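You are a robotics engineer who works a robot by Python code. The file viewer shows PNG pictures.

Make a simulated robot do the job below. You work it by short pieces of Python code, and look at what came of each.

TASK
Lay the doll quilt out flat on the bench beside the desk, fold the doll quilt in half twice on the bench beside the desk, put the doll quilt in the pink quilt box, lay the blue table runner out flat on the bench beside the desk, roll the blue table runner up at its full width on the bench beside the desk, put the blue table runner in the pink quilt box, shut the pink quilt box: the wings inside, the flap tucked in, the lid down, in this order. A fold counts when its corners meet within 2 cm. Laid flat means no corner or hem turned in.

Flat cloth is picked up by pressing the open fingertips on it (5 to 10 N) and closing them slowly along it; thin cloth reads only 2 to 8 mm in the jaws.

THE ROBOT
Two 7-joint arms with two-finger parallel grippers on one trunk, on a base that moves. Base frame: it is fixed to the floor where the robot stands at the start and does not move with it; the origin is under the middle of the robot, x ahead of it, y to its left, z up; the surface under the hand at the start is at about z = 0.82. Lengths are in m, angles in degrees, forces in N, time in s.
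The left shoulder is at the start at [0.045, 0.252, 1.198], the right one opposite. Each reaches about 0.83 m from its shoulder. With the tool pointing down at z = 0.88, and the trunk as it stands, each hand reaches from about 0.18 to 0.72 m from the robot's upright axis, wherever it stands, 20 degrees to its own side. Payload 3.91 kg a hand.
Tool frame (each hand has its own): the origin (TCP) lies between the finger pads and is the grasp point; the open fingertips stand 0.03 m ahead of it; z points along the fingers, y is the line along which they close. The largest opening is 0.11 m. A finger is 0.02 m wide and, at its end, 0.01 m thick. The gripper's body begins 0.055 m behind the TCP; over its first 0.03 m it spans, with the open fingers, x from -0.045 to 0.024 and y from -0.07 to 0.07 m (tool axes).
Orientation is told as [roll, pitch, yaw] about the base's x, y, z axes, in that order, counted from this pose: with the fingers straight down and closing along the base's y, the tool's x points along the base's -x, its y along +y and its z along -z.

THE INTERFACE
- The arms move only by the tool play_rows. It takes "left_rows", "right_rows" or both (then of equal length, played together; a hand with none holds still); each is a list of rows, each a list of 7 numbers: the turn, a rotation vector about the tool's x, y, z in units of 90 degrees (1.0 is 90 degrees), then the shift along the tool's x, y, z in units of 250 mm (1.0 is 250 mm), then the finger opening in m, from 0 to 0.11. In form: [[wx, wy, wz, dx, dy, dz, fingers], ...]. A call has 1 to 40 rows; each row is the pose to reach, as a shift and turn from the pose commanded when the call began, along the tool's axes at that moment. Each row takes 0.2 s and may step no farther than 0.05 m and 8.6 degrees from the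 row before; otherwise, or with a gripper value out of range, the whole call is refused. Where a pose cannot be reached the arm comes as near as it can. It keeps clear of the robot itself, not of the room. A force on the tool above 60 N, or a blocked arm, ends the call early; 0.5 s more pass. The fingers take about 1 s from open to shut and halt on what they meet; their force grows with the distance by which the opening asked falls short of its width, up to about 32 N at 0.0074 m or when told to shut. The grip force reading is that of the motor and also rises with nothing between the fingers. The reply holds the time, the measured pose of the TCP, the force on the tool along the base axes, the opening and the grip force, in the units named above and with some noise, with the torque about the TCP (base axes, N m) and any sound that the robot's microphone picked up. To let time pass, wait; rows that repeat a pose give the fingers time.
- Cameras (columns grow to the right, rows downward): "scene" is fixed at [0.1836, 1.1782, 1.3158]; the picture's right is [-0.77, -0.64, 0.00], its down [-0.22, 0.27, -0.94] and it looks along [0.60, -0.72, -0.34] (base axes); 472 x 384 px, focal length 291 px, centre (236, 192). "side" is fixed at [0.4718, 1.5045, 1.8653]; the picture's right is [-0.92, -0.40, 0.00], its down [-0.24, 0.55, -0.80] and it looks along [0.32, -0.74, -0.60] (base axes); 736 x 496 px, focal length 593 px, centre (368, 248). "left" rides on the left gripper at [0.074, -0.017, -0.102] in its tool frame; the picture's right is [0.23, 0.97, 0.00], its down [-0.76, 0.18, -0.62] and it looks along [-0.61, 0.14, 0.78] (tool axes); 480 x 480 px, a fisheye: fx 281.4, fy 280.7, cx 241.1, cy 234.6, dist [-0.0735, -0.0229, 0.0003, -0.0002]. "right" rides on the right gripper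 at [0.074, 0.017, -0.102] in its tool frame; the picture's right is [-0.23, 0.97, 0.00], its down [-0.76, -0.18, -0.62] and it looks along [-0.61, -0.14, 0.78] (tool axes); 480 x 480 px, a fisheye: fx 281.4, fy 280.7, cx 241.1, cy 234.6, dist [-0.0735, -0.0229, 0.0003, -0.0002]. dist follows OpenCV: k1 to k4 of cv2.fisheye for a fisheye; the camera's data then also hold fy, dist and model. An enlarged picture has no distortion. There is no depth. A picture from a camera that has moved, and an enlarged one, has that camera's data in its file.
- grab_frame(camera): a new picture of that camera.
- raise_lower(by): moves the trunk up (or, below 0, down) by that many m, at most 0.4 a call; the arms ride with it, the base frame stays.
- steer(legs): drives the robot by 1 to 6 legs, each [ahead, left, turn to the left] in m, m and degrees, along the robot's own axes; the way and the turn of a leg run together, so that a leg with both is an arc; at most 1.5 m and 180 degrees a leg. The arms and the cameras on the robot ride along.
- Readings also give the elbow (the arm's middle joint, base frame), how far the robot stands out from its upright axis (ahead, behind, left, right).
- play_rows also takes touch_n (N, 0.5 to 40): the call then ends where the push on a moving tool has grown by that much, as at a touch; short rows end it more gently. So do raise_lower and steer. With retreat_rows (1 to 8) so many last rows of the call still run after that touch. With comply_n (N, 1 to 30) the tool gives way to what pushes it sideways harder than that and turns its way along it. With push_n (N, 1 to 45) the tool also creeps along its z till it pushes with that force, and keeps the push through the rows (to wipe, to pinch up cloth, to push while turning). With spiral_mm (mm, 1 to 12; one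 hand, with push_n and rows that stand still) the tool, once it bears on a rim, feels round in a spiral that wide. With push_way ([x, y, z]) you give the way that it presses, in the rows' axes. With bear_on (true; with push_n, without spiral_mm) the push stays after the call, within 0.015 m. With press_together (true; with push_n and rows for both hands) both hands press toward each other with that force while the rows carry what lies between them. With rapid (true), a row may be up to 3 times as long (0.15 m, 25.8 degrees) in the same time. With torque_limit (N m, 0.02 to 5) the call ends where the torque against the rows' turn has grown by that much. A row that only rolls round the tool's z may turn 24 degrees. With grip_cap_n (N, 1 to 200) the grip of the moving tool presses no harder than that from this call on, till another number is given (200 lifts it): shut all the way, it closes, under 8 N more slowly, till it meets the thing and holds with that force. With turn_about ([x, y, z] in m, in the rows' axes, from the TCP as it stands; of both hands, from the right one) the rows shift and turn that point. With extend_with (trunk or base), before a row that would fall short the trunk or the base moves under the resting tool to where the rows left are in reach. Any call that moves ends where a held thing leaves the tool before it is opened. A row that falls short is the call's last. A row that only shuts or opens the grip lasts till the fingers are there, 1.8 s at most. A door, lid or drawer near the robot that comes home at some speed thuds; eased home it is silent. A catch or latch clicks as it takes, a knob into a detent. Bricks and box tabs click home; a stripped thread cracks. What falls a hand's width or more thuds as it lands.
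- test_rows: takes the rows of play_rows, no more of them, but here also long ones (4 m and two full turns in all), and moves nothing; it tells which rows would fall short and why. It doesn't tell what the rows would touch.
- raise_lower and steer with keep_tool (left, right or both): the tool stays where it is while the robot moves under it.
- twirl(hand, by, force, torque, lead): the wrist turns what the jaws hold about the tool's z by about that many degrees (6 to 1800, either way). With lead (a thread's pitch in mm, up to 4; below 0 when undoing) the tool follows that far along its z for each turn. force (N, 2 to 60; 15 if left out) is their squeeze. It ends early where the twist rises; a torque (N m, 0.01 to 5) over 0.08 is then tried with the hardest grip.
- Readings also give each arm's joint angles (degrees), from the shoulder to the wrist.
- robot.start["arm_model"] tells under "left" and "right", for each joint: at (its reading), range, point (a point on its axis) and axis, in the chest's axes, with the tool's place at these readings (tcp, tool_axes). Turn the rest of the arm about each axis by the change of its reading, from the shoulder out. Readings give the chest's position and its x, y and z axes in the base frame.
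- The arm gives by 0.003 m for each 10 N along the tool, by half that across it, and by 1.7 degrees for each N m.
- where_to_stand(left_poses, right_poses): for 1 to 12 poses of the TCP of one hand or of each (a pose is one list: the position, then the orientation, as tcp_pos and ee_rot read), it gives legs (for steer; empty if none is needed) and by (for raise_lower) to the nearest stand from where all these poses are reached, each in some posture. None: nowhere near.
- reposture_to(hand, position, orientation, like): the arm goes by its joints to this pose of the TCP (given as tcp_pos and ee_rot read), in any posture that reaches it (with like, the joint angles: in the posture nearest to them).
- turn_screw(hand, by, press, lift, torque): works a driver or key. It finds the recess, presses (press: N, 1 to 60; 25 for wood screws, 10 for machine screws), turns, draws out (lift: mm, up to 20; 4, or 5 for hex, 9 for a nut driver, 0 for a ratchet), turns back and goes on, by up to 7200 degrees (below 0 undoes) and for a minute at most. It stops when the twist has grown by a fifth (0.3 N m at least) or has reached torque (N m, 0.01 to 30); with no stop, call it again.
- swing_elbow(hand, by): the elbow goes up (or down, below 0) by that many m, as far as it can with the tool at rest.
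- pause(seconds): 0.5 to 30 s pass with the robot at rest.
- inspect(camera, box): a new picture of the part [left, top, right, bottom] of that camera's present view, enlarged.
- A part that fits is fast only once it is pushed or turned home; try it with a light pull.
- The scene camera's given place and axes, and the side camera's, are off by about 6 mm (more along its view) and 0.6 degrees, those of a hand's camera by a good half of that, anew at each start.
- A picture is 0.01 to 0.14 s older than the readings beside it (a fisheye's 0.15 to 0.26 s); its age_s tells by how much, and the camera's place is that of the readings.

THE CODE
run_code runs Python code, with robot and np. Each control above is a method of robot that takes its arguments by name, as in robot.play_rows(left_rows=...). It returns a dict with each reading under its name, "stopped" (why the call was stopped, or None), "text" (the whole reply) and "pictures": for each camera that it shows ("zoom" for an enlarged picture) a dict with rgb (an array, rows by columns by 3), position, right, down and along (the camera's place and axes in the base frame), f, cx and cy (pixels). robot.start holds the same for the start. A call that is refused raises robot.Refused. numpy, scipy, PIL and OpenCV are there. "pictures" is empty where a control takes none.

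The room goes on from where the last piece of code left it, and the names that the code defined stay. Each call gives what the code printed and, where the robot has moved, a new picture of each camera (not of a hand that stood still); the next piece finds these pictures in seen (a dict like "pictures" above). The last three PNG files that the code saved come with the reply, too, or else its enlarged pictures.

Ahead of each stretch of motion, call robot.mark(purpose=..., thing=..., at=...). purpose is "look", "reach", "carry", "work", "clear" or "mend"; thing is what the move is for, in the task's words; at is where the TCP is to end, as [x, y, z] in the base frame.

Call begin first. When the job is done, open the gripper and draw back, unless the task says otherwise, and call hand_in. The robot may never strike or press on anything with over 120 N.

Request:
begin()

```text
The code runs in /workdir/runs/start0.
time_s: 0.0
left_tcp_pos: [0.3896, 0.1849, 1.0782]
left_ee_rot: [-0.1, 0.1, 0.1]
left_force: [0.3, 0.2, -0.4]
left_moment: [0.01, -0.01, 0.01]
left_gripper_width: 0.11
left_finger_force: 0.0
left_joint angles: [108.8, 46.3, -75.7, 123.1, 96.9, -101.7, 77.5]
left_elbow: [0.2964, 0.4723, 1.2009]
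right_tcp_pos: [0.3558, -0.0874, 1.0552]
right_ee_rot: [0.1, -0.1, 0.0]
right_force: [-0.7, 0.5, -0.9]
right_moment: [0.0, 0.0, 0.0]
right_gripper_width: 0.1101
right_finger_force: 0.0
right_joint angles: [168.8, 4.7, -143.2, 124.0, -36.2, 38.2, -119.1]
right_elbow: [0.2347, -0.2629, 1.4706]
trunk travel left (down, up): [-0.455, 0.059]
robot x, y, heading: [0.001, -0.001, 0.0]
stands out: [0.435, 0.28, 0.543, 0.336]
chest position: [0.0262, -0.0015, 1.204]
chest axes: [[0.9407, 0.0, -0.3392], [0.0, 1.0, 0.0], [0.3392, 0.0, 0.9407]]
at 0 s; pictures: scene, right, left, side
```

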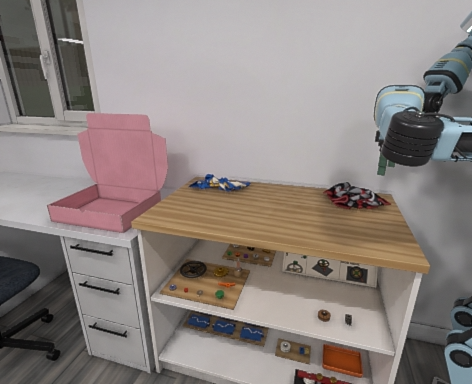

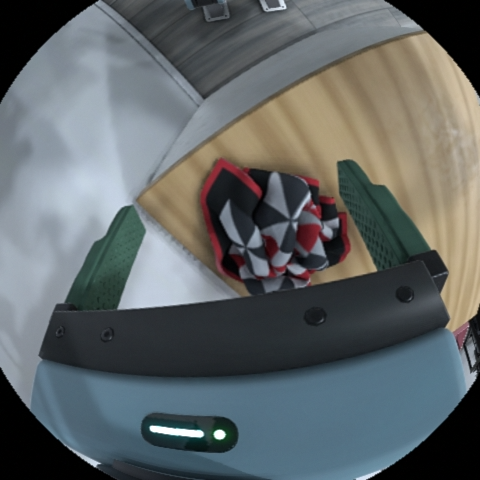

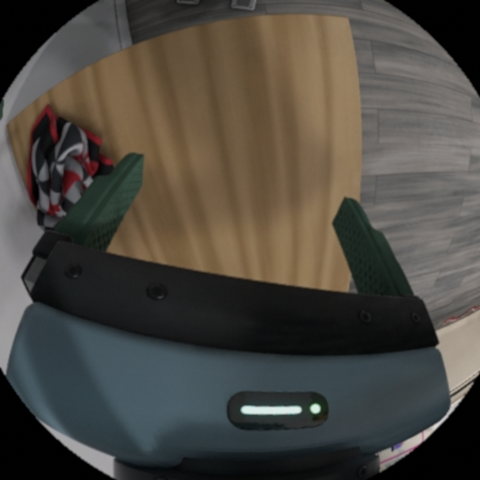

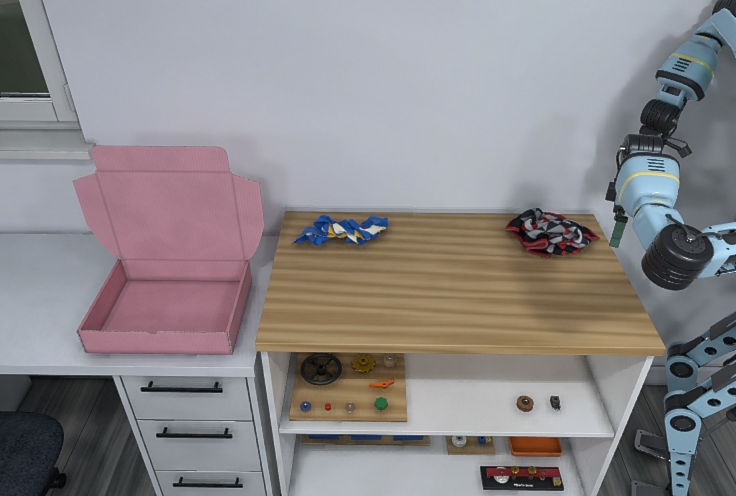

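```python
import numpy as np, cv2, json
from PIL import Image
S=robot.start
print(S.keys())
for k,p in S['pictures'].items():
    print(k,{a:(b if a!='rgb' else b.shape) for a,b in p.items()})
print(S['arm_model'])
def ray(p,u,v):
    if p.get('model') and 'fish' in str(p.get('model')):
        K=np.array([[p['f'],0,p['cx']],[0,p.get('fy',p['f']),p['cy']],[0,0,1.]])
        q=cv2.fisheye.undistortPoints(np.array([[[u,v]]],float),K,np.array(p['dist'],float))[0,0]
    else: q=[(u-p['cx'])/p['f'],(v-p['cy'])/p['f']]
    d=q[0]*np.array(p['right'])+q[1]*np.array(p['down'])+np.array(p['along'])
    return np.array(p['position']),d/np.linalg.norm(d)
def onz(p,u,v,z):
    o,d=ray(p,u,v); return o+d*(z-o[2])/d[2]
P=S['pictures']
for n,uv in dict(FL=(256,342),FR=(665,347),BL=(286,211),BR=(594,214),quilt=(550,236),runner=(342,234)).items():
    print(n,onz(P['side'],*uv,0.82).round(3))
for n,uv in dict(FL=(132,222),FR=(430,265),BL=(196,178),BR=(391,195)).items():
    print(n,onz(P['scene'],*uv,0.82).round(3))
a=robot.inspect(camera='side',box=[490,190,620,280])
b=robot.inspect(camera='side',box=[280,190,410,280])
c=robot.inspect(camera='side',box=[50,130,290,370])
```

```text
dict_keys(['stopped', 'text', 'time_s', 'left_tcp_pos', 'left_ee_rot', 'left_force', 'left_moment', 'left_gripper_width', 'left_finger_force', 'left_joint angles', 'left_elbow', 'right_tcp_pos', 'right_ee_rot', 'right_force', 'right_moment', 'right_gripper_width', 'right_finger_force', 'right_joint angles', 'right_elbow', 'trunk travel left (down, up)', 'robot x, y, heading', 'stands out', 'chest position', 'chest axes', 'pictures', 'arm_model'])
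scene {'position': array([0.1836, 1.1782, 1.3158]), 'right': array([-0.7692, -0.639 ,  0.    ]), 'down': array([-0.2202,  0.265 , -0.9388]), 'along': array([ 0.5999, -0.7221, -0.3445]), 'f': 290.9, 'cx': 236.0, 'cy': 192.0, 'age_s': 0.043, 'rgb': (384, 472, 3)}
right {'position': array([ 0.2816, -0.0704,  1.1577]), 'right': array([0.2286, 0.9735, 0.0011]), 'down': array([ 0.7609, -0.1794,  0.6236]), 'along': array([ 0.6073, -0.1417, -0.7817]), 'f': 281.4, 'cx': 241.1, 'cy': 234.6, 'fy': 280.7, 'dist': array([-0.0735, -0.0229,  0.0003, -0.0002]), 'model': 'fisheye', 'age_s': 0.174, 'rgb': (480, 480, 3)}
left {'position': array([0.3168, 0.1686, 1.1774]), 'right': array([-2.282e-01,  9.736e-01,  3.000e-04]), 'down': array([0.7616, 0.1783, 0.6231]), 'along': array([ 0.6066,  0.1424, -0.7822]), 'f': 281.4, 'cx': 241.1, 'cy': 234.6, 'fy': 280.7, 'dist': array([-0.0735, -0.0229,  0.0003, -0.0002]), 'model': 'fisheye', 'age_s': 0.171, 'rgb': (480, 480, 3)}
side {'position': array([0.4718, 1.5045, 1.8653]), 'right': array([-0.9161, -0.401 ,  0.    ]), 'down': array([-0.2388,  0.5455, -0.8034]), 'along': array([ 0.3222, -0.7359, -0.5955]), 'f': 592.7, 'cx': 368.0, 'cy': 248.0, 'age_s': 0.017, 'rgb': (496, 736, 3)}
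{'left': {'at': [108.83, 46.27, -75.72, 123.1, 96.93, -101.69, 77.52], 'range': [[-66.0, 170.0], [-23.0, 147.0], [-147.0, 147.0], [2.0, 144.0], [-164.0, 164.0], [-115.0, 115.0], [-172.0, 172.0]], 'point': [[0.02, 0.182, 0.0], [0.02, 0.252, 0.0], [0.0853, 0.3241, 0.0223], [0.2552, 0.4724, 0.088], [0.2941, 0.3856, 0.127], [0.3215, 0.186, 0.182], [0.3402, 0.1859, 0.1303]], 'axis': [[0.0, -1.0, 0.0], [-0.3228, 0.0, 0.9465], [-0.6542, -0.7226, -0.2231], [0.4816, -0.1705, -0.8597], [-0.1313, 0.9558, -0.2631], [-0.9183, -0.2172, -0.3309], [-0.3391, 0.0004, 0.9408]], 'slides': [False, False, False, False, False, False, False], 'tcp': [0.386, 0.1859, 0.0033], 'tool_axes': [[-0.9408, -0.0011, -0.3391], [-0.0009, 1.0, -0.0007], [0.3391, -0.0004, -0.9408]]}, 'right': {'at': [168.8, 4.73, -143.16, 124.03, -36.21, 38.23, -119.09], 'range': [[-66.0, 170.0], [-23.0, 147.0], [-147.0, 147.0], [2.0, 144.0], [-164.0, 164.0], [-115.0, 115.0], [-172.0, 172.0]], 'point': [[0.02, -0.182, 0.0], [0.02, -0.252, 0.0], [0.0393, -0.2602, 0.0976], [0.1083, -0.2615, 0.3221], [0.1805, -0.2003, 0.2822], [0.2955, -0.0872, 0.1494], [0.3142, -0.0872, 0.0977]], 'axis': [[0.0, -1.0, 0.0], [0.981, 0.0, -0.1942], [0.1936, -0.0825, 0.9776], [-0.5754, 0.7976, 0.1812], [0.5503, 0.5414, -0.6356], [-0.8217, 0.4864, -0.297], [0.3405, 0.001, -0.9402]], 'slides': [False, False, False, False, False, False, False], 'tcp': [0.3602, -0.087, -0.0293], 'tool_axes': [[-0.9402, 0.0003, -0.3405], [-0.0001, 1.0, 0.001], [0.3405, 0.001, -0.9402]]}}
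FL [1.133 0.675 0.82 ]
FR [0.219 0.293 0.82 ]
BL [1.361 0.135 0.82 ]
BR [ 0.446 -0.246  0.82 ]
quilt [ 0.554 -0.066  0.82 ]
runner [1.139 0.179 0.82 ]
FL [1.141 0.654 0.82 ]
FR [0.211 0.254 0.82 ]
BL [1.37  0.107 0.82 ]
BR [ 0.446 -0.305  0.82 ]
at 0 s; pictures: 002_zoom.png, 003_zoom.png, 004_zoom.png
```

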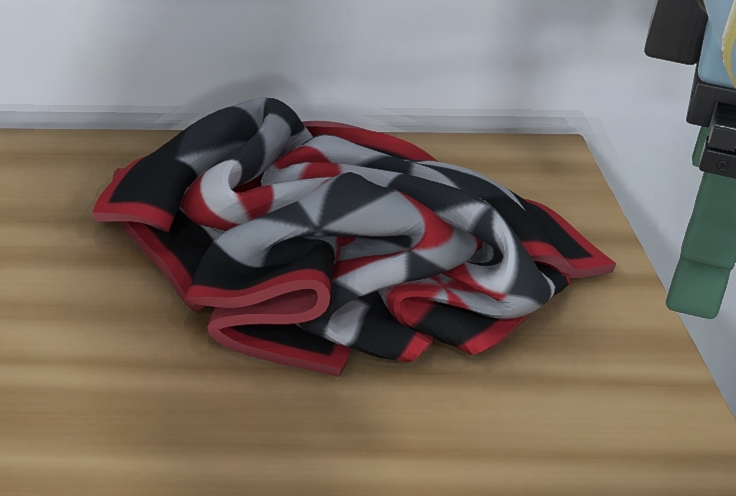

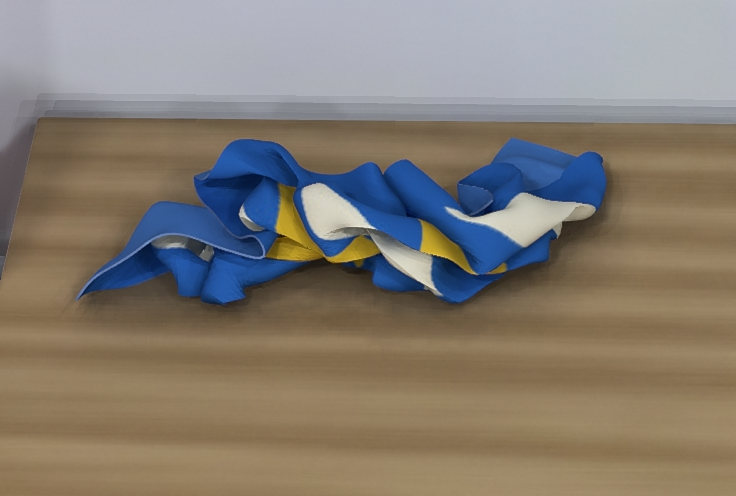

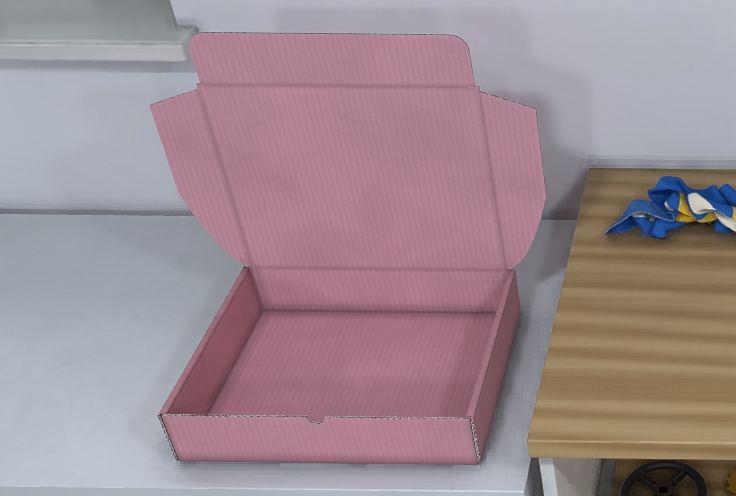

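```python
import time,os
print(os.getcwd())
qs=a['pictures']['zoom']; rs=b['pictures']['zoom']; bs=c['pictures']['zoom']
qr=robot.inspect(camera='right',box=[190,140,360,310])['pictures']['zoom']
ql=robot.inspect(camera='left',box=[10,90,150,230])['pictures']['zoom']
qc=robot.inspect(camera='scene',box=[315,165,400,225])['pictures']['zoom']
for p in (qs,qr,ql,qc): print({k:(v if k!='rgb' else v.shape) for k,v in p.items()})
```

```text
/workdir/runs/start0
{'position': array([0.4718, 1.5045, 1.8653]), 'right': array([-0.9161, -0.401 ,  0.    ]), 'down': array([-0.2388,  0.5455, -0.8034]), 'along': array([ 0.3222, -0.7359, -0.5955]), 'f': 3266.4, 'cx': -662.6, 'cy': 319.6, 'age_s': 0.017, 'rgb': (496, 736, 3)}
{'position': array([ 0.2816, -0.0704,  1.1577]), 'right': array([0.2286, 0.9735, 0.0011]), 'down': array([ 0.7609, -0.1794,  0.6236]), 'along': array([ 0.6073, -0.1417, -0.7817]), 'f': 698.7, 'cx': 138.2, 'cy': 269.4, 'age_s': 0.174, 'rgb': (480, 480, 3)}
{'position': array([0.3168, 0.1686, 1.1774]), 'right': array([-2.282e-01,  9.736e-01,  3.000e-04]), 'down': array([0.7616, 0.1783, 0.6231]), 'along': array([ 0.6066,  0.1424, -0.7822]), 'f': 354.0, 'cx': 599.7, 'cy': 431.0, 'age_s': 0.171, 'rgb': (480, 480, 3)}
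{'position': array([0.1836, 1.1782, 1.3158]), 'right': array([-0.7692, -0.639 ,  0.    ]), 'down': array([-0.2202,  0.265 , -0.9388]), 'along': array([ 0.5999, -0.7221, -0.3445]), 'f': 1615.1, 'cx': -438.7, 'cy': 175.3, 'age_s': 0.043, 'rgb': (384, 472, 3)}
at 0 s; pictures: 005_zoom.png, 006_zoom.png, 007_zoom.png
```

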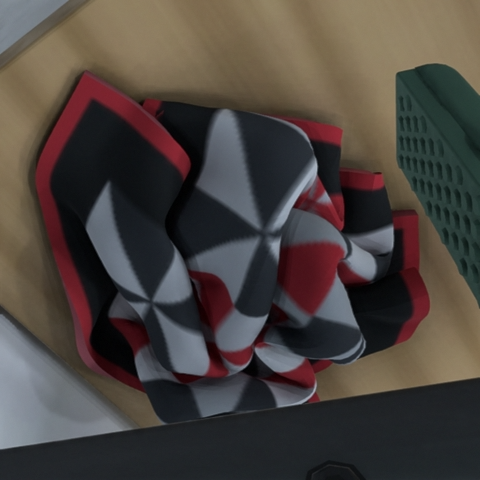

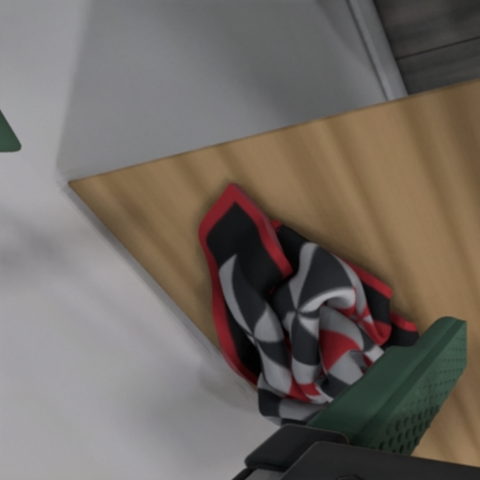

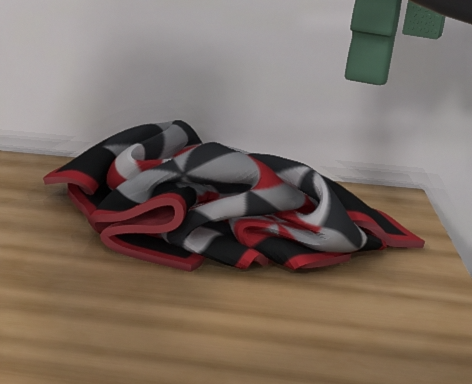

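```python
lib = r'''
import numpy as np, cv2
from PIL import Image
from scipy.spatial.transform import Rotation as Rot, Slerp
def isfish(p): return 'fish' in str(p.get('model'))
def Kof(p): return np.array([[p['f'],0,p['cx']],[0,p.get('fy',p['f']),p['cy']],[0,0,1.]])
def ray(p,u,v):
    if isfish(p):
        q=cv2.fisheye.undistortPoints(np.array([[[u,v]]],float),Kof(p),np.array(p['dist'],float))[0,0]
    else: q=[(u-p['cx'])/p['f'],(v-p['cy'])/p['f']]
    d=q[0]*np.array(p['right'])+q[1]*np.array(p['down'])+np.array(p['along'])
    return np.array(p['position']),d/np.linalg.norm(d)
def onz(p,u,v,z):
    o,d=ray(p,u,v); return o+d*(z-o[2])/d[2]
def proj(p,X):
    X=np.asarray(X,float); sh=X.shape[:-1]; X=X.reshape(-1,3)-np.array(p['position'])
    x=X@np.array(p['right']); y=X@np.array(p['down']); z=X@np.array(p['along'])
    if isfish(p):
        r=np.hypot(x,y)+1e-12; th=np.arctan2(r,z); k=p['dist']
        td=th*(1+k[0]*th**2+k[1]*th**4+k[2]*th**6+k[3]*th**8)
        u=p['f']*td*x/r+p['cx']; v=p['fy']*td*y/r+p['cy']
        u[th>1.35]=-1e4
    else:
        u=p['f']*x/z+p['cx']; v=p['f']*y/z+p['cy']; u[z<=0]=-1e4
    return np.stack([u,v],-1).reshape(sh+(2,))
def tri(*obs):
    A=np.zeros((3,3)); b=np.zeros(3); rs=[]
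    for p,u,v in obs:
        o,d=ray(p,u,v); M=np.eye(3)-np.outer(d,d); A+=M; b+=M@o; rs.append((o,M))
    X=np.linalg.solve(A,b)
    return X,np.array([np.linalg.norm(M@(X-o)) for o,M in rs])
R0=np.diag([-1.,1.,-1.])
def Rof(rpy): return Rot.from_euler('xyz',rpy,degrees=True).as_matrix()@R0
def rpyof(R): return Rot.from_matrix(R@R0.T).as_euler('xyz',degrees=True)
def save(img,name):
    Image.fromarray(np.ascontiguousarray(img)).save(name)
'''
open('lib0.py','w').write(lib); exec(lib)
np.set_printoptions(precision=4,suppress=True,linewidth=160)
print('A hand',tri((qr,85,71),(ql,233,182)))
print('A all',tri((qr,85,71),(ql,233,182),(qs,615,263),(qc,424,239)))
print('A fixed',tri((qs,615,263),(qc,424,239)))
print('B',tri((qr,417,210),(qs,340,372),(qc,191,267)))
print('B fixed',tri((qs,340,372),(qc,191,267)))
print('C fixed',tri((qs,94,212),(qc,45,177)))
print('BR',tri((ql,68,181),(P['right'],135,201)), tri((ql,68,181),(P['right'],135,201),(qs,583,134),(qc,425,188)), tri((qs,583,134),(qc,425,188)))
z1=robot.inspect(camera='side',box=[620,310,700,370])['pictures']['zoom']
z2=robot.inspect(camera='scene',box=[390,240,450,290])['pictures']['zoom']
z3=robot.inspect(camera='left',box=[300,0,380,80])['pictures']['zoom']
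```

```text
A hand (array([ 0.4119, -0.1286,  0.8137]), array([0.0036, 0.0036]))
A all (array([ 0.4089, -0.1214,  0.8303]), array([0.0053, 0.0072, 0.0122, 0.0139]))
A fixed (array([ 0.4076, -0.0785,  0.8532]), array([0.0108, 0.0108]))
B (array([0.5323, 0.035 , 0.8281]), array([0.0018, 0.0122, 0.0117]))
B fixed (array([0.5274, 0.0637, 0.844 ]), array([0.0107, 0.0107]))
C fixed (array([ 0.6747, -0.012 ,  0.8566]), array([0.0115, 0.0115]))
BR (array([ 0.4479, -0.2782,  0.8031]), array([0.0051, 0.0051])) (array([ 0.4405, -0.2602,  0.8246]), array([0.0081, 0.0068, 0.0133, 0.0141])) (array([ 0.4377, -0.2124,  0.8474]), array([0.0114, 0.0114]))
at 0 s; pictures: 008_zoom.png, 009_zoom.png, 010_zoom.png
```

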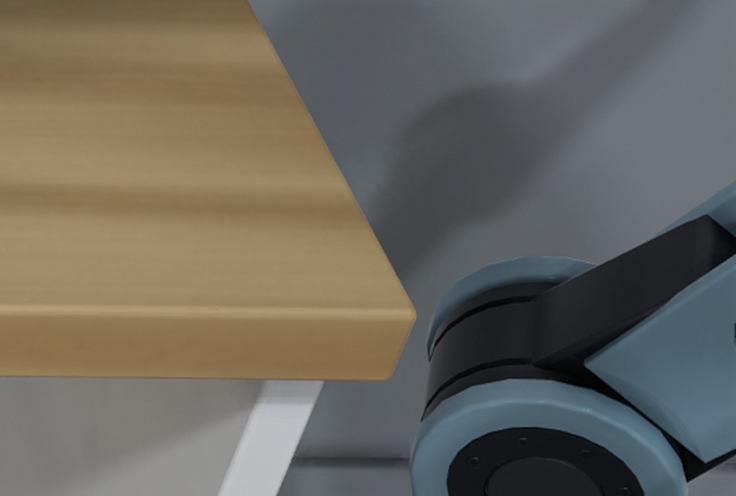

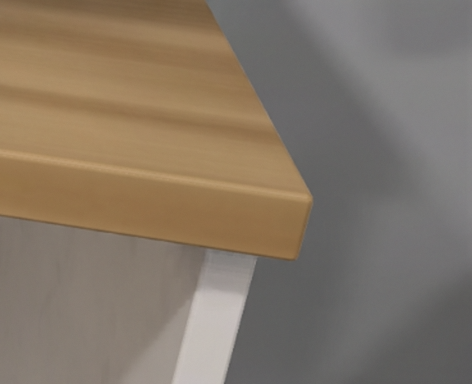

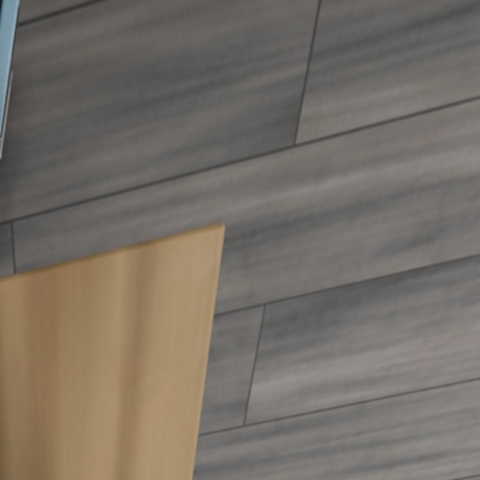

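```python
def zoom(cam,box):
    return robot.inspect(camera=cam,box=[int(x) for x in box])['pictures']['zoom']
Z={}
Z['sFL']=zoom('side',[220,310,310,370]); Z['sBL']=zoom('side',[250,185,340,245]); Z['sF']=zoom('side',[570,200,660,260])
Z['cFL']=zoom('scene',[105,195,175,252]); Z['cBL']=zoom('scene',[175,160,245,217]); Z['cF']=zoom('scene',[355,150,425,207])
save(np.vstack([np.hstack([Z['sFL']['rgb'],Z['sBL']['rgb']]),np.hstack([Z['sF']['rgb'],Z['sF']['rgb']*0])]),'m1.png')
save(np.hstack([Z['cFL']['rgb'],Z['cBL']['rgb'],Z['cF']['rgb']]),'m2.png')
save(np.hstack([cv2.resize(P['left']['rgb'],None,fx=1.6,fy=1.6,interpolation=cv2.INTER_CUBIC),cv2.resize(P['right']['rgb'],None,fx=1.6,fy=1.6,interpolation=cv2.INTER_CUBIC)]),'m3.png')
```

```text
at 0 s; pictures: m1.png, m2.png, m3.png
```

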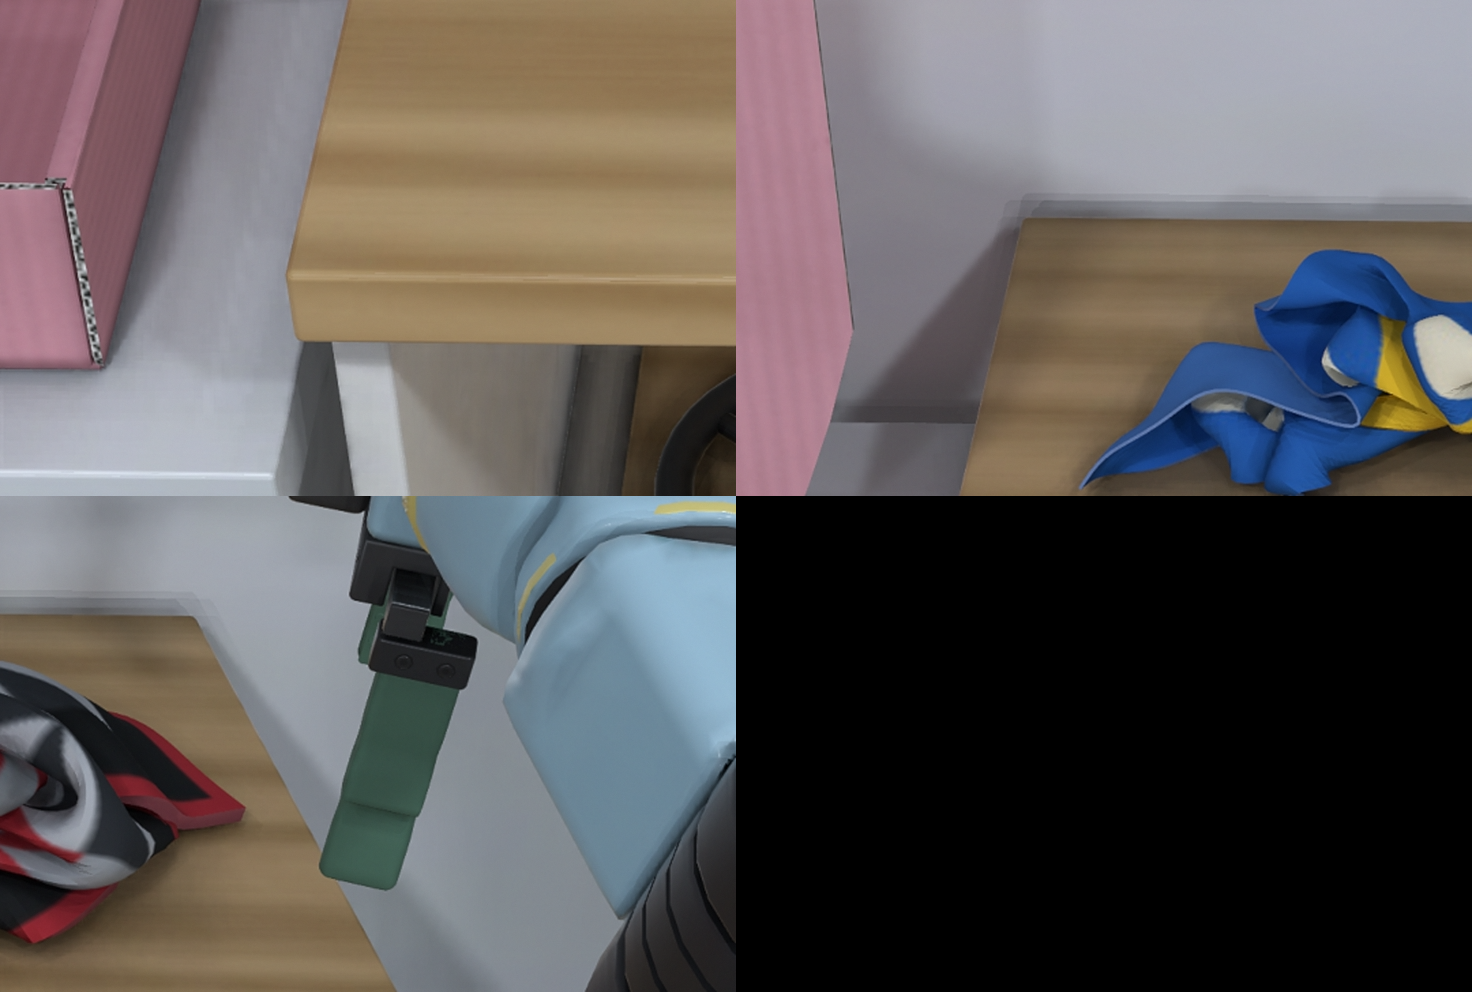

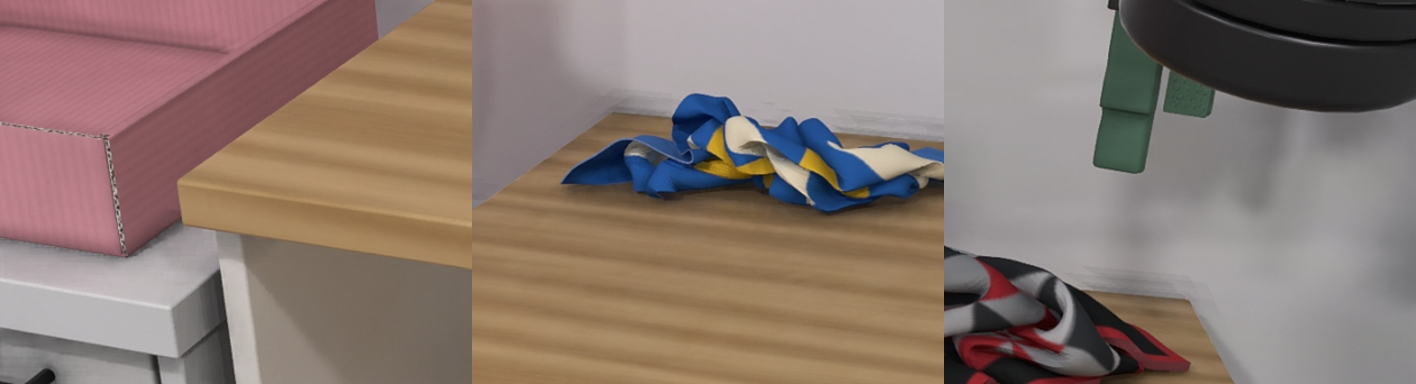

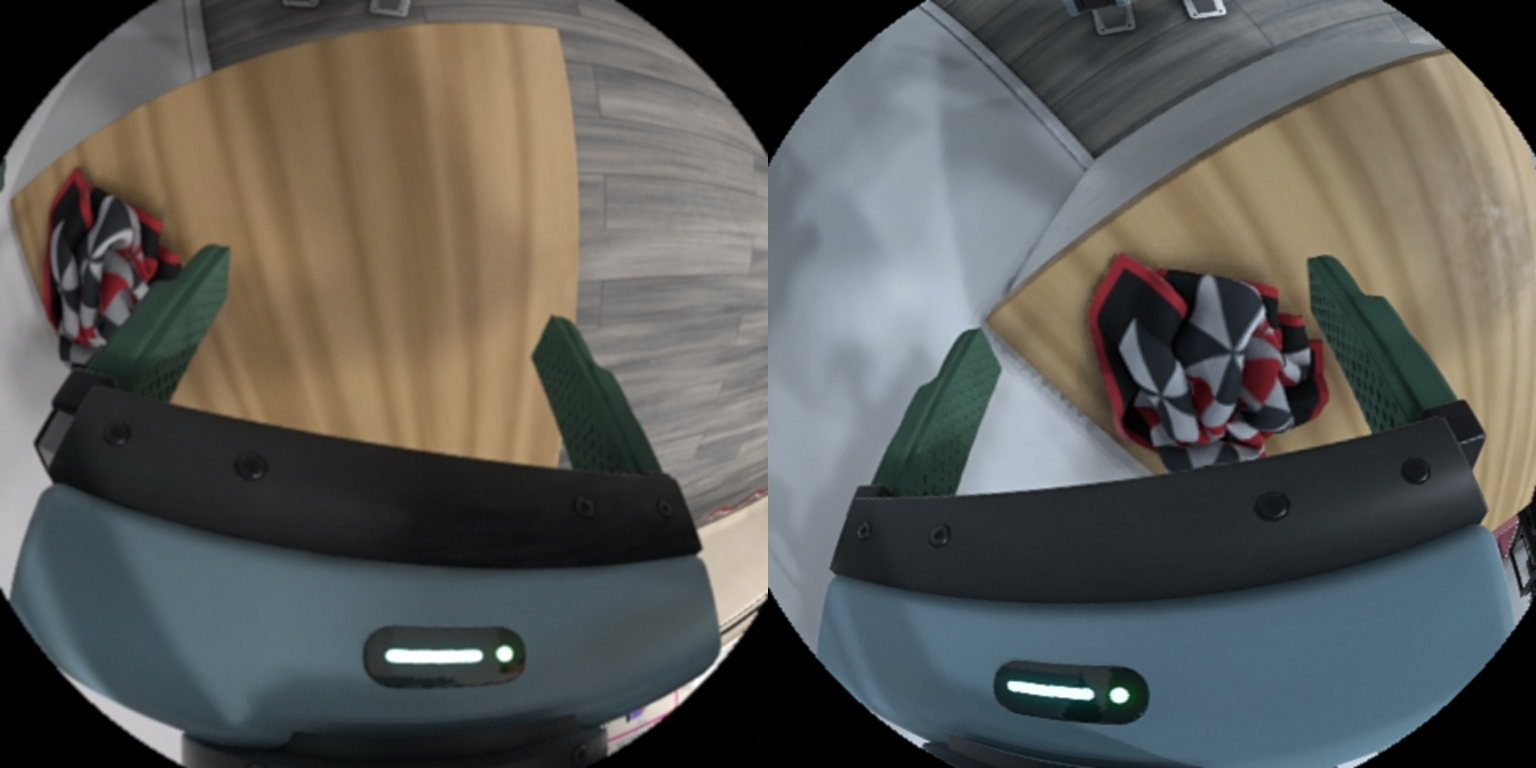

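```python
lib = r'''
from scipy.optimize import least_squares
CORR={k:np.zeros(6) for k in ('side','scene','left','right')}
def fix(p,cam,c=None):
    c=CORR[cam] if c is None else c
    M=np.stack([p['right'],p['down'],p['along']],1)
    u,s,vt=np.linalg.svd(M); M=u@vt
    M2=M@Rot.from_rotvec(c[:3]).as_matrix()
    q=dict(p); q['position']=np.array(p['position'])+M@c[3:]; q['right'],q['down'],q['along']=M2.T
    return q
'''
open('lib1.py','w').write(lib); exec(lib)
OBS=[] # (name,cam,pic,u,v,sigma_px)
def ob(n,cam,p,u,v,s=None):
    base={'side':592.7,'scene':290.9,'left':281.4,'right':281.4}[cam]
    if s is None: s=max(1.5,0.5*p['f']/base)
    OBS.append((n,cam,{k:x for k,x in p.items() if k!='rgb'},u,v,s))
ob('FL','side',Z['sFL'],288,276); ob('FL','scene',Z['cFL'],179,183)
ob('BL','side',Z['sBL'],288,219); ob('BL','scene',Z['cBL'],141,112)
ob('BR','side',Z['sF'],195,120); ob('BR','scene',Z['cF'],243,299); ob('BR','left',ql,68,181); ob('BR','right',P['right'],136.3,200.6)
ob('FR','side',z1,416,313); ob('FR','scene',z2,313,197); ob('FR','left',z3,225,224)
ob('A','side',Z['sF'],244,312); ob('A','scene',Z['cF'],246,362); ob('A','right',qr,85,71); ob('A','left',ql,233,182)
ob('B','side',qs,348,350); ob('B','right',qr,417,210,4)
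ob('bt','side',Z['sFL'],66,184); ob('bt','scene',Z['cFL'],108,135)
ob('bb','side',Z['sFL'],103,367); ob('bb','scene',Z['cFL'],127,255)
ob('r1','side',Z['sBL'],344,488); ob('r1','scene',Z['cBL'],89,183)
ob('C','side',qs,94,212); ob('C','scene',qc,45,177)
KNOWN={}
def tp(S,h,v): return np.array(S[h+'_tcp_pos'])+Rof(S[h+'_ee_rot'])@np.array(v)
KNOWN['f0']=(tp(S,'right',[0,0.062,0.03]),0.002)
ob('f0','side',Z['sF'],357,388); ob('f0','scene',Z['cF'],174,171)
for h,pts in dict(left=[(230,247),(229,290),(552,316),(532,354)],right=[(978-768,329),(1001-768,368),(1309-768,258),(1309-768,300)]).items():
    for i,(uv,t) in enumerate(zip(pts,[[.01,-.055,.03],[-.01,-.055,.03],[.01,.055,.03],[-.01,.055,.03]])):
        print(h,np.array(uv)/1.6,proj(P[h],tp(S,h,t)))
        KNOWN[h+str(i)]=(tp(S,h,t),0.0015); ob(h+str(i),h,P[h],uv[0]/1.6,uv[1]/1.6)
ZB=[0.82,0.005]
def bundle():
    names=sorted({o[0] for o in OBS}-{'FL','BL','BR','FR'})
    cams=list(CORR)
    X0=[]
    for n in names:
        X0.append(KNOWN[n][0] if n in KNOWN else tri(*[(o[2],o[3],o[4]) for o in OBS if o[0]==n])[0])
    x0=np.concatenate([np.zeros(24),[0.215,0.28,ZB[0],0.396,1.0,0.6],np.ravel(X0)])
    def unpack(x):
        C={c:x[6*i:6*i+6] for i,c in enumerate(cams)}
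        fx,fy,z,a,L,D=x[24:30]; U=np.array([np.cos(a),np.sin(a),0]);V=np.array([np.sin(a),-np.cos(a),0]);F=np.array([fx,fy,z])
        X=dict(zip(names,x[30:].reshape(-1,3))); X.update(FR=F,FL=F+L*U,BR=F+D*V,BL=F+L*U+D*V)
        return C,X
    def res(x):
        C,X=unpack(x); r=[]
        for n,cam,p,u,v,s in OBS: r+=list((proj(fix(p,cam,C[cam]),X[n])-[u,v])/s)
        for c in cams:
            k=1 if c in('side','scene') else .6
            r+=list(C[c][:3]/(k*np.radians(.5)))+list(C[c][3:]/(k*np.array([.005,.005,.009])))
        for n,(Y,s) in KNOWN.items(): r+=list((X[n]-Y)/s)
        r.append((x[26]-ZB[0])/ZB[1])
        return np.array(r)
    s=least_squares(res,x0,loss='soft_l1')
    C,X=unpack(s.x); CORR.update(C)
    r=res(s.x)
    print('rms',np.sqrt(np.mean(r**2)),'bench',s.x[24:30],np.degrees(s.x[27]))
    for c in cams: print(c,np.degrees(C[c][:3]),C[c][3:]*1000)
    for i,o in enumerate(OBS):
        if np.abs(r[2*i:2*i+2]).max()>1.5: print('res',o[0],o[1],r[2*i:2*i+2])
    return X,s.x[24:30]
X,bp=bundle()
for n in X: print(n,X[n])
```

```text
left [143.75  154.375] [140.6345 158.6884]
left [143.125 181.25 ] [138.8829 190.9252]
left [345.  197.5] [338.8693 198.9007]
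left [332.5  221.25] [325.7664 226.3671]
right [131.25  205.625] [144.6738 198.3767]
right [145.625 230.   ] [157.4638 225.3265]
right [338.125 161.25 ] [338.2979 158.4522]
right [338.125 187.5  ] [340.3306 190.0501]
rms 7.24885616400651 bench [0.2115 0.2823 0.8212 0.401  0.9952 0.5902] 22.975097584687525
side [ 0.1555  0.2018 -0.1788] [ 1.7781 -1.6627  3.8113]
scene [-0.4573 -0.1942  0.2608] [-0.8261  0.8943  0.0456]
left [ 0.081  -0.1239 -0.313 ] [-2.5148  2.8533 -0.2176]
right [ 0.0948 -0.0515  0.2382] [ 3.9423 -2.7475  7.465 ]
res B right [-0.1259  2.2671]
res f0 side [  0.0544 -67.7753]
res f0 scene [29.267   0.4915]
A [ 0.4095 -0.1221  0.8281]
B [0.529  0.0309 0.8367]
C [ 0.6804 -0.0385  0.8398]
bb [1.2063 0.6684 0.7467]
bt [1.2074 0.6682 0.8255]
f0 [ 0.3968 -0.0215  0.9802]
left0 [0.3802 0.1288 1.0488]
left1 [0.3978 0.1291 1.0477]
left2 [0.38   0.2407 1.0489]
left3 [0.3985 0.2407 1.048 ]
r1 [1.243  0.2849 0.8286]
right0 [ 0.3463 -0.1436  1.0261]
right1 [ 0.3653 -0.1432  1.0252]
right2 [ 0.3466 -0.0317  1.0258]
right3 [ 0.3637 -0.0322  1.0245]
FR [0.2115 0.2823 0.8212]
FL [1.1277 0.6708 0.8212]
BR [ 0.4418 -0.2611  0.8212]
BL [1.3581 0.1274 0.8212]
at 0 s; pictures: none, as the robot has not moved
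```

```python
KNOWN['f0']=(tp(S,'left',[0,0.062,0.03]),0.002)
OBS=[o for o in OBS if not (o[0].startswith('left') or o[0].startswith('right'))]
KNOWN={'f0':KNOWN['f0']}
X,bp=bundle()
for n in X: print(n,X[n])
for h in ('left','right'):
    im=cv2.resize(P[h]['rgb'],None,fx=2,fy=2,interpolation=cv2.INTER_CUBIC)
    for sy in(-1,1):
        for sx in(-1,1):
            for t in ([.01*sx,.055*sy,.03],[.01*sx,.065*sy,.03],[.01*sx,.055*sy,0]):
                uv=proj(fix(P[h],h),tp(S,h,t))*2+.5
                cv2.circle(im,tuple(int(x) for x in uv),3,(255,255,0),-1)
    save(im[200:700],h+'.png')
```

```text
rms 0.3658355089758923 bench [0.2109 0.2815 0.8198 0.4007 0.9987 0.5935] 22.96060901526026
side [ 0.1888  0.1648 -0.1466] [ 1.3923 -0.9327  0.3494]
scene [-0.4496 -0.1907  0.2456] [-1.8812  1.3928 -1.2365]
left [-0.0759 -0.1409 -0.3095] [-3.6736  2.0989 -1.5864]
right [0.0472 0.0484 0.2162] [ 1.025  -0.8463 -0.3562]
res B right [-0.1184  1.7751]
A [ 0.4097 -0.1253  0.8262]
B [0.5295 0.0317 0.8372]
C [ 0.6814 -0.0396  0.839 ]
bb [1.2093 0.6684 0.745 ]
bt [1.2103 0.6682 0.8241]
f0 [0.389  0.2472 1.0477]
r1 [1.2461 0.2836 0.8273]
FR [0.2109 0.2815 0.8198]
FL [1.1304 0.6711 0.8198]
BR [ 0.4424 -0.265   0.8198]
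BL [1.362  0.1246 0.8198]
at 0 s; pictures: left.png, right.png
```

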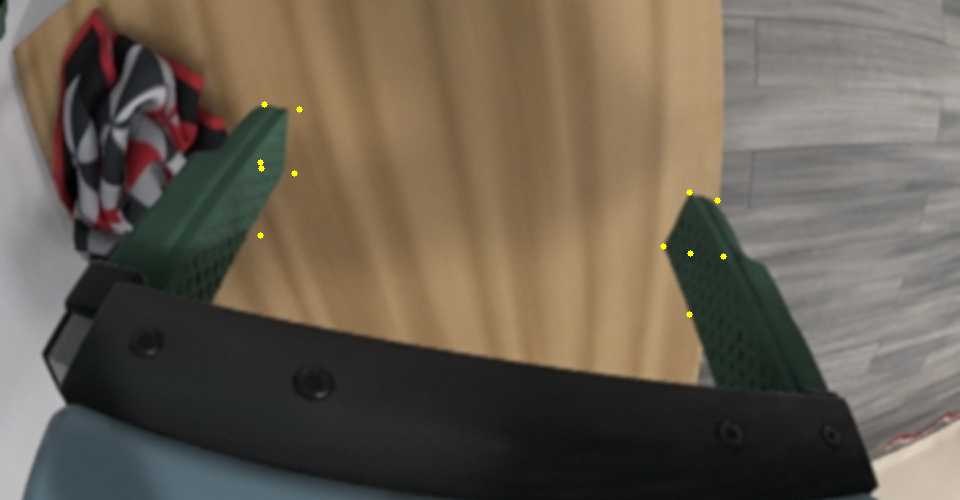

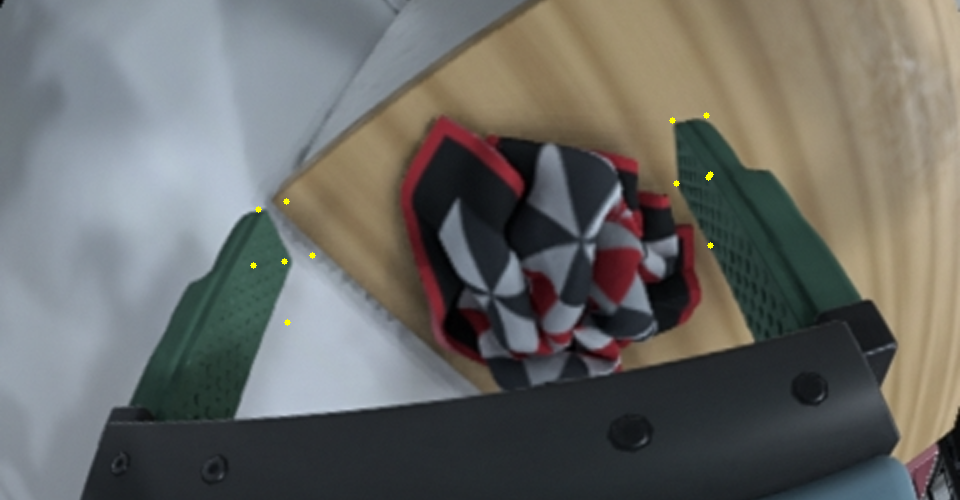

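```python
lib = r'''
BA=0.4007; BO=np.array([0.2109,0.2815,0.]); ZT=0.82
RB=Rot.from_euler('z',BA).as_matrix()
def W(p): return np.asarray(p,float)@RB.T+BO      # bench -> base
def Bc(p): return (np.asarray(p,float)-BO)@RB     # base -> bench
def topview(p,a0,a1,b0,b1,z=ZT,s=1500,grid=0.05):
    # picture: a grows to the LEFT, b grows DOWN (as the fixed cameras see the bench)
    n=int((a1-a0)*s); m=int((b1-b0)*s)
    aa,bb=np.meshgrid(a1-np.arange(n)/s,b0+np.arange(m)/s)
    uv=proj(p,W(np.stack([aa,bb,np.full_like(aa,z)],-1))).astype(np.float32)
    im=cv2.remap(p['rgb'],uv[...,0],uv[...,1],cv2.INTER_CUBIC)
    if grid:
        ov=im.copy()
        for a in np.arange(np.ceil(a0/grid)*grid,a1,grid):
            x=int(round((a1-a)*s)); cv2.line(ov,(x,0),(x,m),(0,255,255),1)
        for b in np.arange(np.ceil(b0/grid)*grid,b1,grid):
            y=int(round((b-b0)*s)); cv2.line(ov,(0,y),(n,y),(0,255,255),1)
        im=cv2.addWeighted(ov,.3,im,.7,0)
        for a in np.arange(np.ceil(a0/grid)*grid,a1,grid): cv2.putText(im,'%.2f'%a,(int((a1-a)*s)-16,12),0,.42,(255,255,0),1)
        for b in np.arange(np.ceil(b0/grid)*grid,b1,grid): cv2.putText(im,'%.2f'%b,(0,int((b-b0)*s)+4),0,.42,(255,255,0),1)
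    return im
AM=robot.start['arm_model']
def fk(h,q):
    m=AM[h]; R=np.eye(3); t=np.zeros(3); pts=[]; ax=[]
    for i in range(7):
        p=np.array(m['point'][i]); a=np.array(m['axis'][i]); a=a/np.linalg.norm(a)
        pts.append(R@p+t); ax.append(R@a)
        Ri=Rot.from_rotvec(a*np.radians(q[i]-m['at'][i])).as_matrix()
        t=R@(p-Ri@p)+t; R=R@Ri
    return R@np.array(m['tcp'])+t, R@np.array(m['tool_axes']).T, np.array(pts), np.array(ax)
def chest(S): return np.array(S['chest position']), np.array(S['chest axes']).T
def armpts(S,h):
    c,Rc=chest(S); p,R,pts,ax=fk(h,S[h+'_joint angles'])
    return np.vstack([pts,p])@Rc.T+c
def row(p0,Ra,p,R,g):
    return list(Rot.from_matrix(Ra.T@R).as_rotvec()/(np.pi/2))+list(Ra.T@(np.array(p)-p0)/0.25)+[float(g)]
'''
open('lib2.py','w').write(lib); exec(lib)
for h in('left','right'): print(Bc(armpts(S,h)))
for n in 'ABC': print(n,Bc(X[n]))
print('box',Bc(X['bt']),Bc(X['bb']),'r1',Bc(X['r1']))
p0=np.array(S['right_tcp_pos']);Ra=Rof(S['right_ee_rot'])
t=robot.test_rows(right_rows=[row(p0,Ra,[0.43,-0.125,0.85],Rof([0,0,0]),.08),row(p0,Ra,[0.74,0.04,0.88],Rof([0,0,23]),.08)])
print(t)
print(robot.where_to_stand(right_poses=[list(W([0.85,-0.48,0.85]))+[0,0,-67]]))
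save(np.hstack([topview(fix(qr,'right'),-0.02,.36,-.62,-.28,0.835,2000),topview(fix(qs,'side'),-0.02,.36,-.62,-.28,0.835,2000)]),'t.png')
```

```text
[[-0.1921 -0.0283  1.1972]
 [-0.1648  0.0362  1.1972]
 [-0.0732  0.0757  1.196 ]
 [ 0.1523  0.1413  1.2001]
 [ 0.1644  0.042   1.2236]
 [ 0.1275 -0.1592  1.2661]
 [ 0.1276 -0.1593  1.2111]
 [ 0.1276 -0.1593  1.0761]]
[[-0.3341 -0.3635  1.1972]
 [-0.3614 -0.4279  1.1972]
 [-0.3174 -0.4554  1.2825]
 [-0.188  -0.5115  1.4703]
 [-0.114  -0.4765  1.4082]
 [-0.0117 -0.3971  1.2442]
 [-0.0116 -0.3972  1.1893]
 [-0.0113 -0.3971  1.0542]]
A [ 0.0244 -0.4521  0.8262]
B [ 0.1959 -0.3543  0.8372]
C [ 0.308  -0.4792  0.839 ]
box [ 1.0711 -0.0337  0.8241] [ 1.0703 -0.0332  0.745 ] r1 [ 0.9541 -0.4019  0.8273]
{'stopped': None, 'text': 'right hand would fall short: row 2 (row 2: the arm is stretched; short by 0.127 m and 8.0 degrees; no clear posture reaches the last pose from here; it does with the base 0.2 m ahead and 0.0 to the left; with extend_with the robot looks for a place from which the rows are in reach)', 'right hand would fall short': 'row 2 (row 2: the arm is stretched; short by 0.127 m and 8.0 degrees; no clear posture reaches the last pose from here; it does with the base 0.2 m ahead and 0.0 to the left; with extend_with the robot looks for a place from which the rows are in reach)', 'pictures': {}}
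{'stopped': None, 'text': 'legs: [[0.75, 0.825, 0.0], [0.0, 0.0, 15.0]]\nby: -0.2', 'legs': [[0.75, 0.825, 0.0], [0.0, 0.0, 15.0]], 'by': -0.2, 'pictures': {}}
at 0 s; pictures: scene, side, t.png
```

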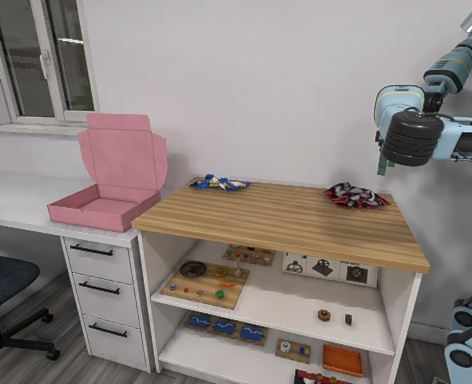

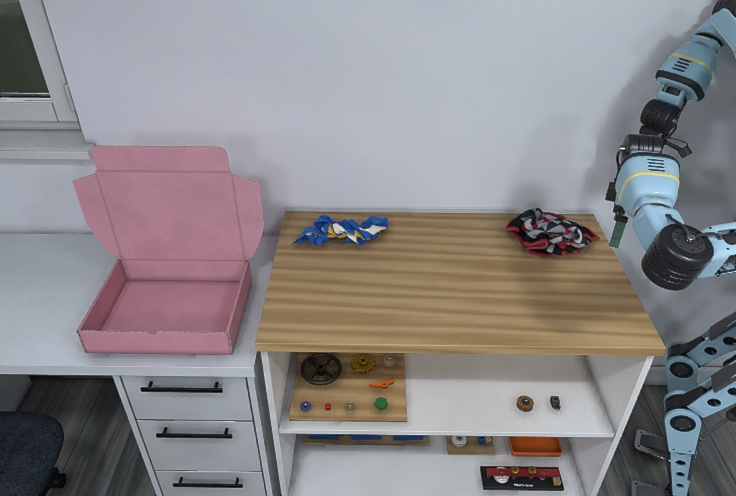

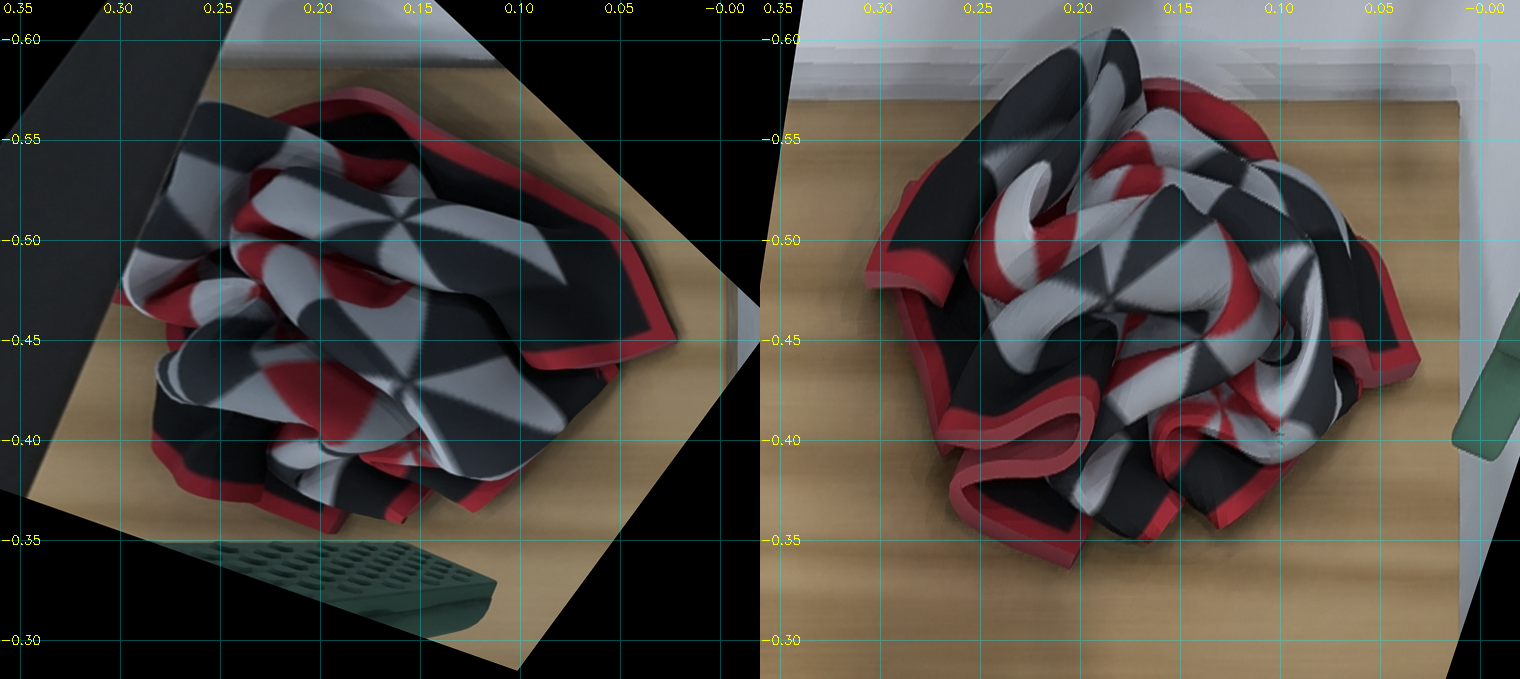

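```python
p0=np.array(S['left_tcp_pos']);Ra=Rof(S['left_ee_rot'])
for x,pitch in [(0.66,0),(0.70,0),(0.75,0),(0.8,0),(0.85,0),(0.9,0),(0.8,-30),(0.85,-30),(0.9,-30),(0.95,-30)]:
    t0=time.time()
    t=robot.test_rows(left_rows=[row(p0,Ra,[x,0.22,0.85],Rof([0,pitch,0]),.08)])
    print(x,pitch,t['text'][:260],round(time.time()-t0,1))
print(Rof([0,-30,0]))
```

```text
0.66 0 every row is in reach 0.2
0.7 0 left hand would fall short: row 1 (row 1: the arm is stretched; short by 0.036 m and 0.0 degrees; the last pose is in reach with the trunk moved by -0.1 m; with extend_with the robot looks for a place from which the rows are in reach) 0.4
0.75 0 left hand would fall short: row 1 (row 1: the arm is stretched; short by 0.088 m and 0.0 degrees; no clear posture reaches the last pose from here; it does with the base 0.1 m ahead and 0.0 to the left and the trunk moved by -0.15; with extend_with the robot l 0.6
0.8 0 left hand would fall short: row 1 (row 1: the arm is stretched; short by 0.138 m and 0.0 degrees; no clear posture reaches the last pose from here; it does with the base 0.2 m ahead and 0.0 to the left; with extend_with the robot looks for a place from which t 0.6
0.85 0 left hand would fall short: row 1 (row 1: the arm is stretched; short by 0.189 m and 0.0 degrees; no clear posture reaches the last pose from here; it does with the base 0.2 m ahead and 0.0 to the left and the trunk moved by -0.15; with extend_with the robot l 0.9
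0.9 0 left hand would fall short: row 1 (row 1: the arm is stretched; short by 0.239 m and 0.0 degrees; no clear posture reaches the last pose from here; it does with the base 0.3 m ahead and 0.0 to the left; with extend_with the robot looks for a place from which t 1.0
0.8 -30 left hand would fall short: row 1 (row 1: the arm is stretched; short by 0.055 m and 3.0 degrees; the last pose is in reach with the trunk moved by -0.1 m; with extend_with the robot looks for a place from which the rows are in reach) 0.6
0.85 -30 left hand would fall short: row 1 (row 1: the arm is stretched; short by 0.113 m and 6.0 degrees; no clear posture reaches the last pose from here; it does with the base 0.1 m ahead and 0.0 to the left and the trunk moved by -0.15; with extend_with the robot l 0.5
0.9 -30 left hand would fall short: row 1 (row 1: the arm is stretched; short by 0.17 m and 10.0 degrees; no clear posture reaches the last pose from here; it does with the base 0.2 m ahead and 0.0 to the left; with extend_with the robot looks for a place from which t 0.8
0.95 -30 left hand would fall short: row 1 (row 1: the arm is stretched; short by 0.226 m and 11.0 degrees; no clear posture reaches the last pose from here; it does with the base 0.2 m ahead and 0.0 to the left and the trunk moved by -0.15; with extend_with the robot  0.8
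[[-0.866  0.     0.5  ]
 [ 0.     1.     0.   ]
 [-0.5    0.    -0.866]]
at 0 s; pictures: scene, side
```

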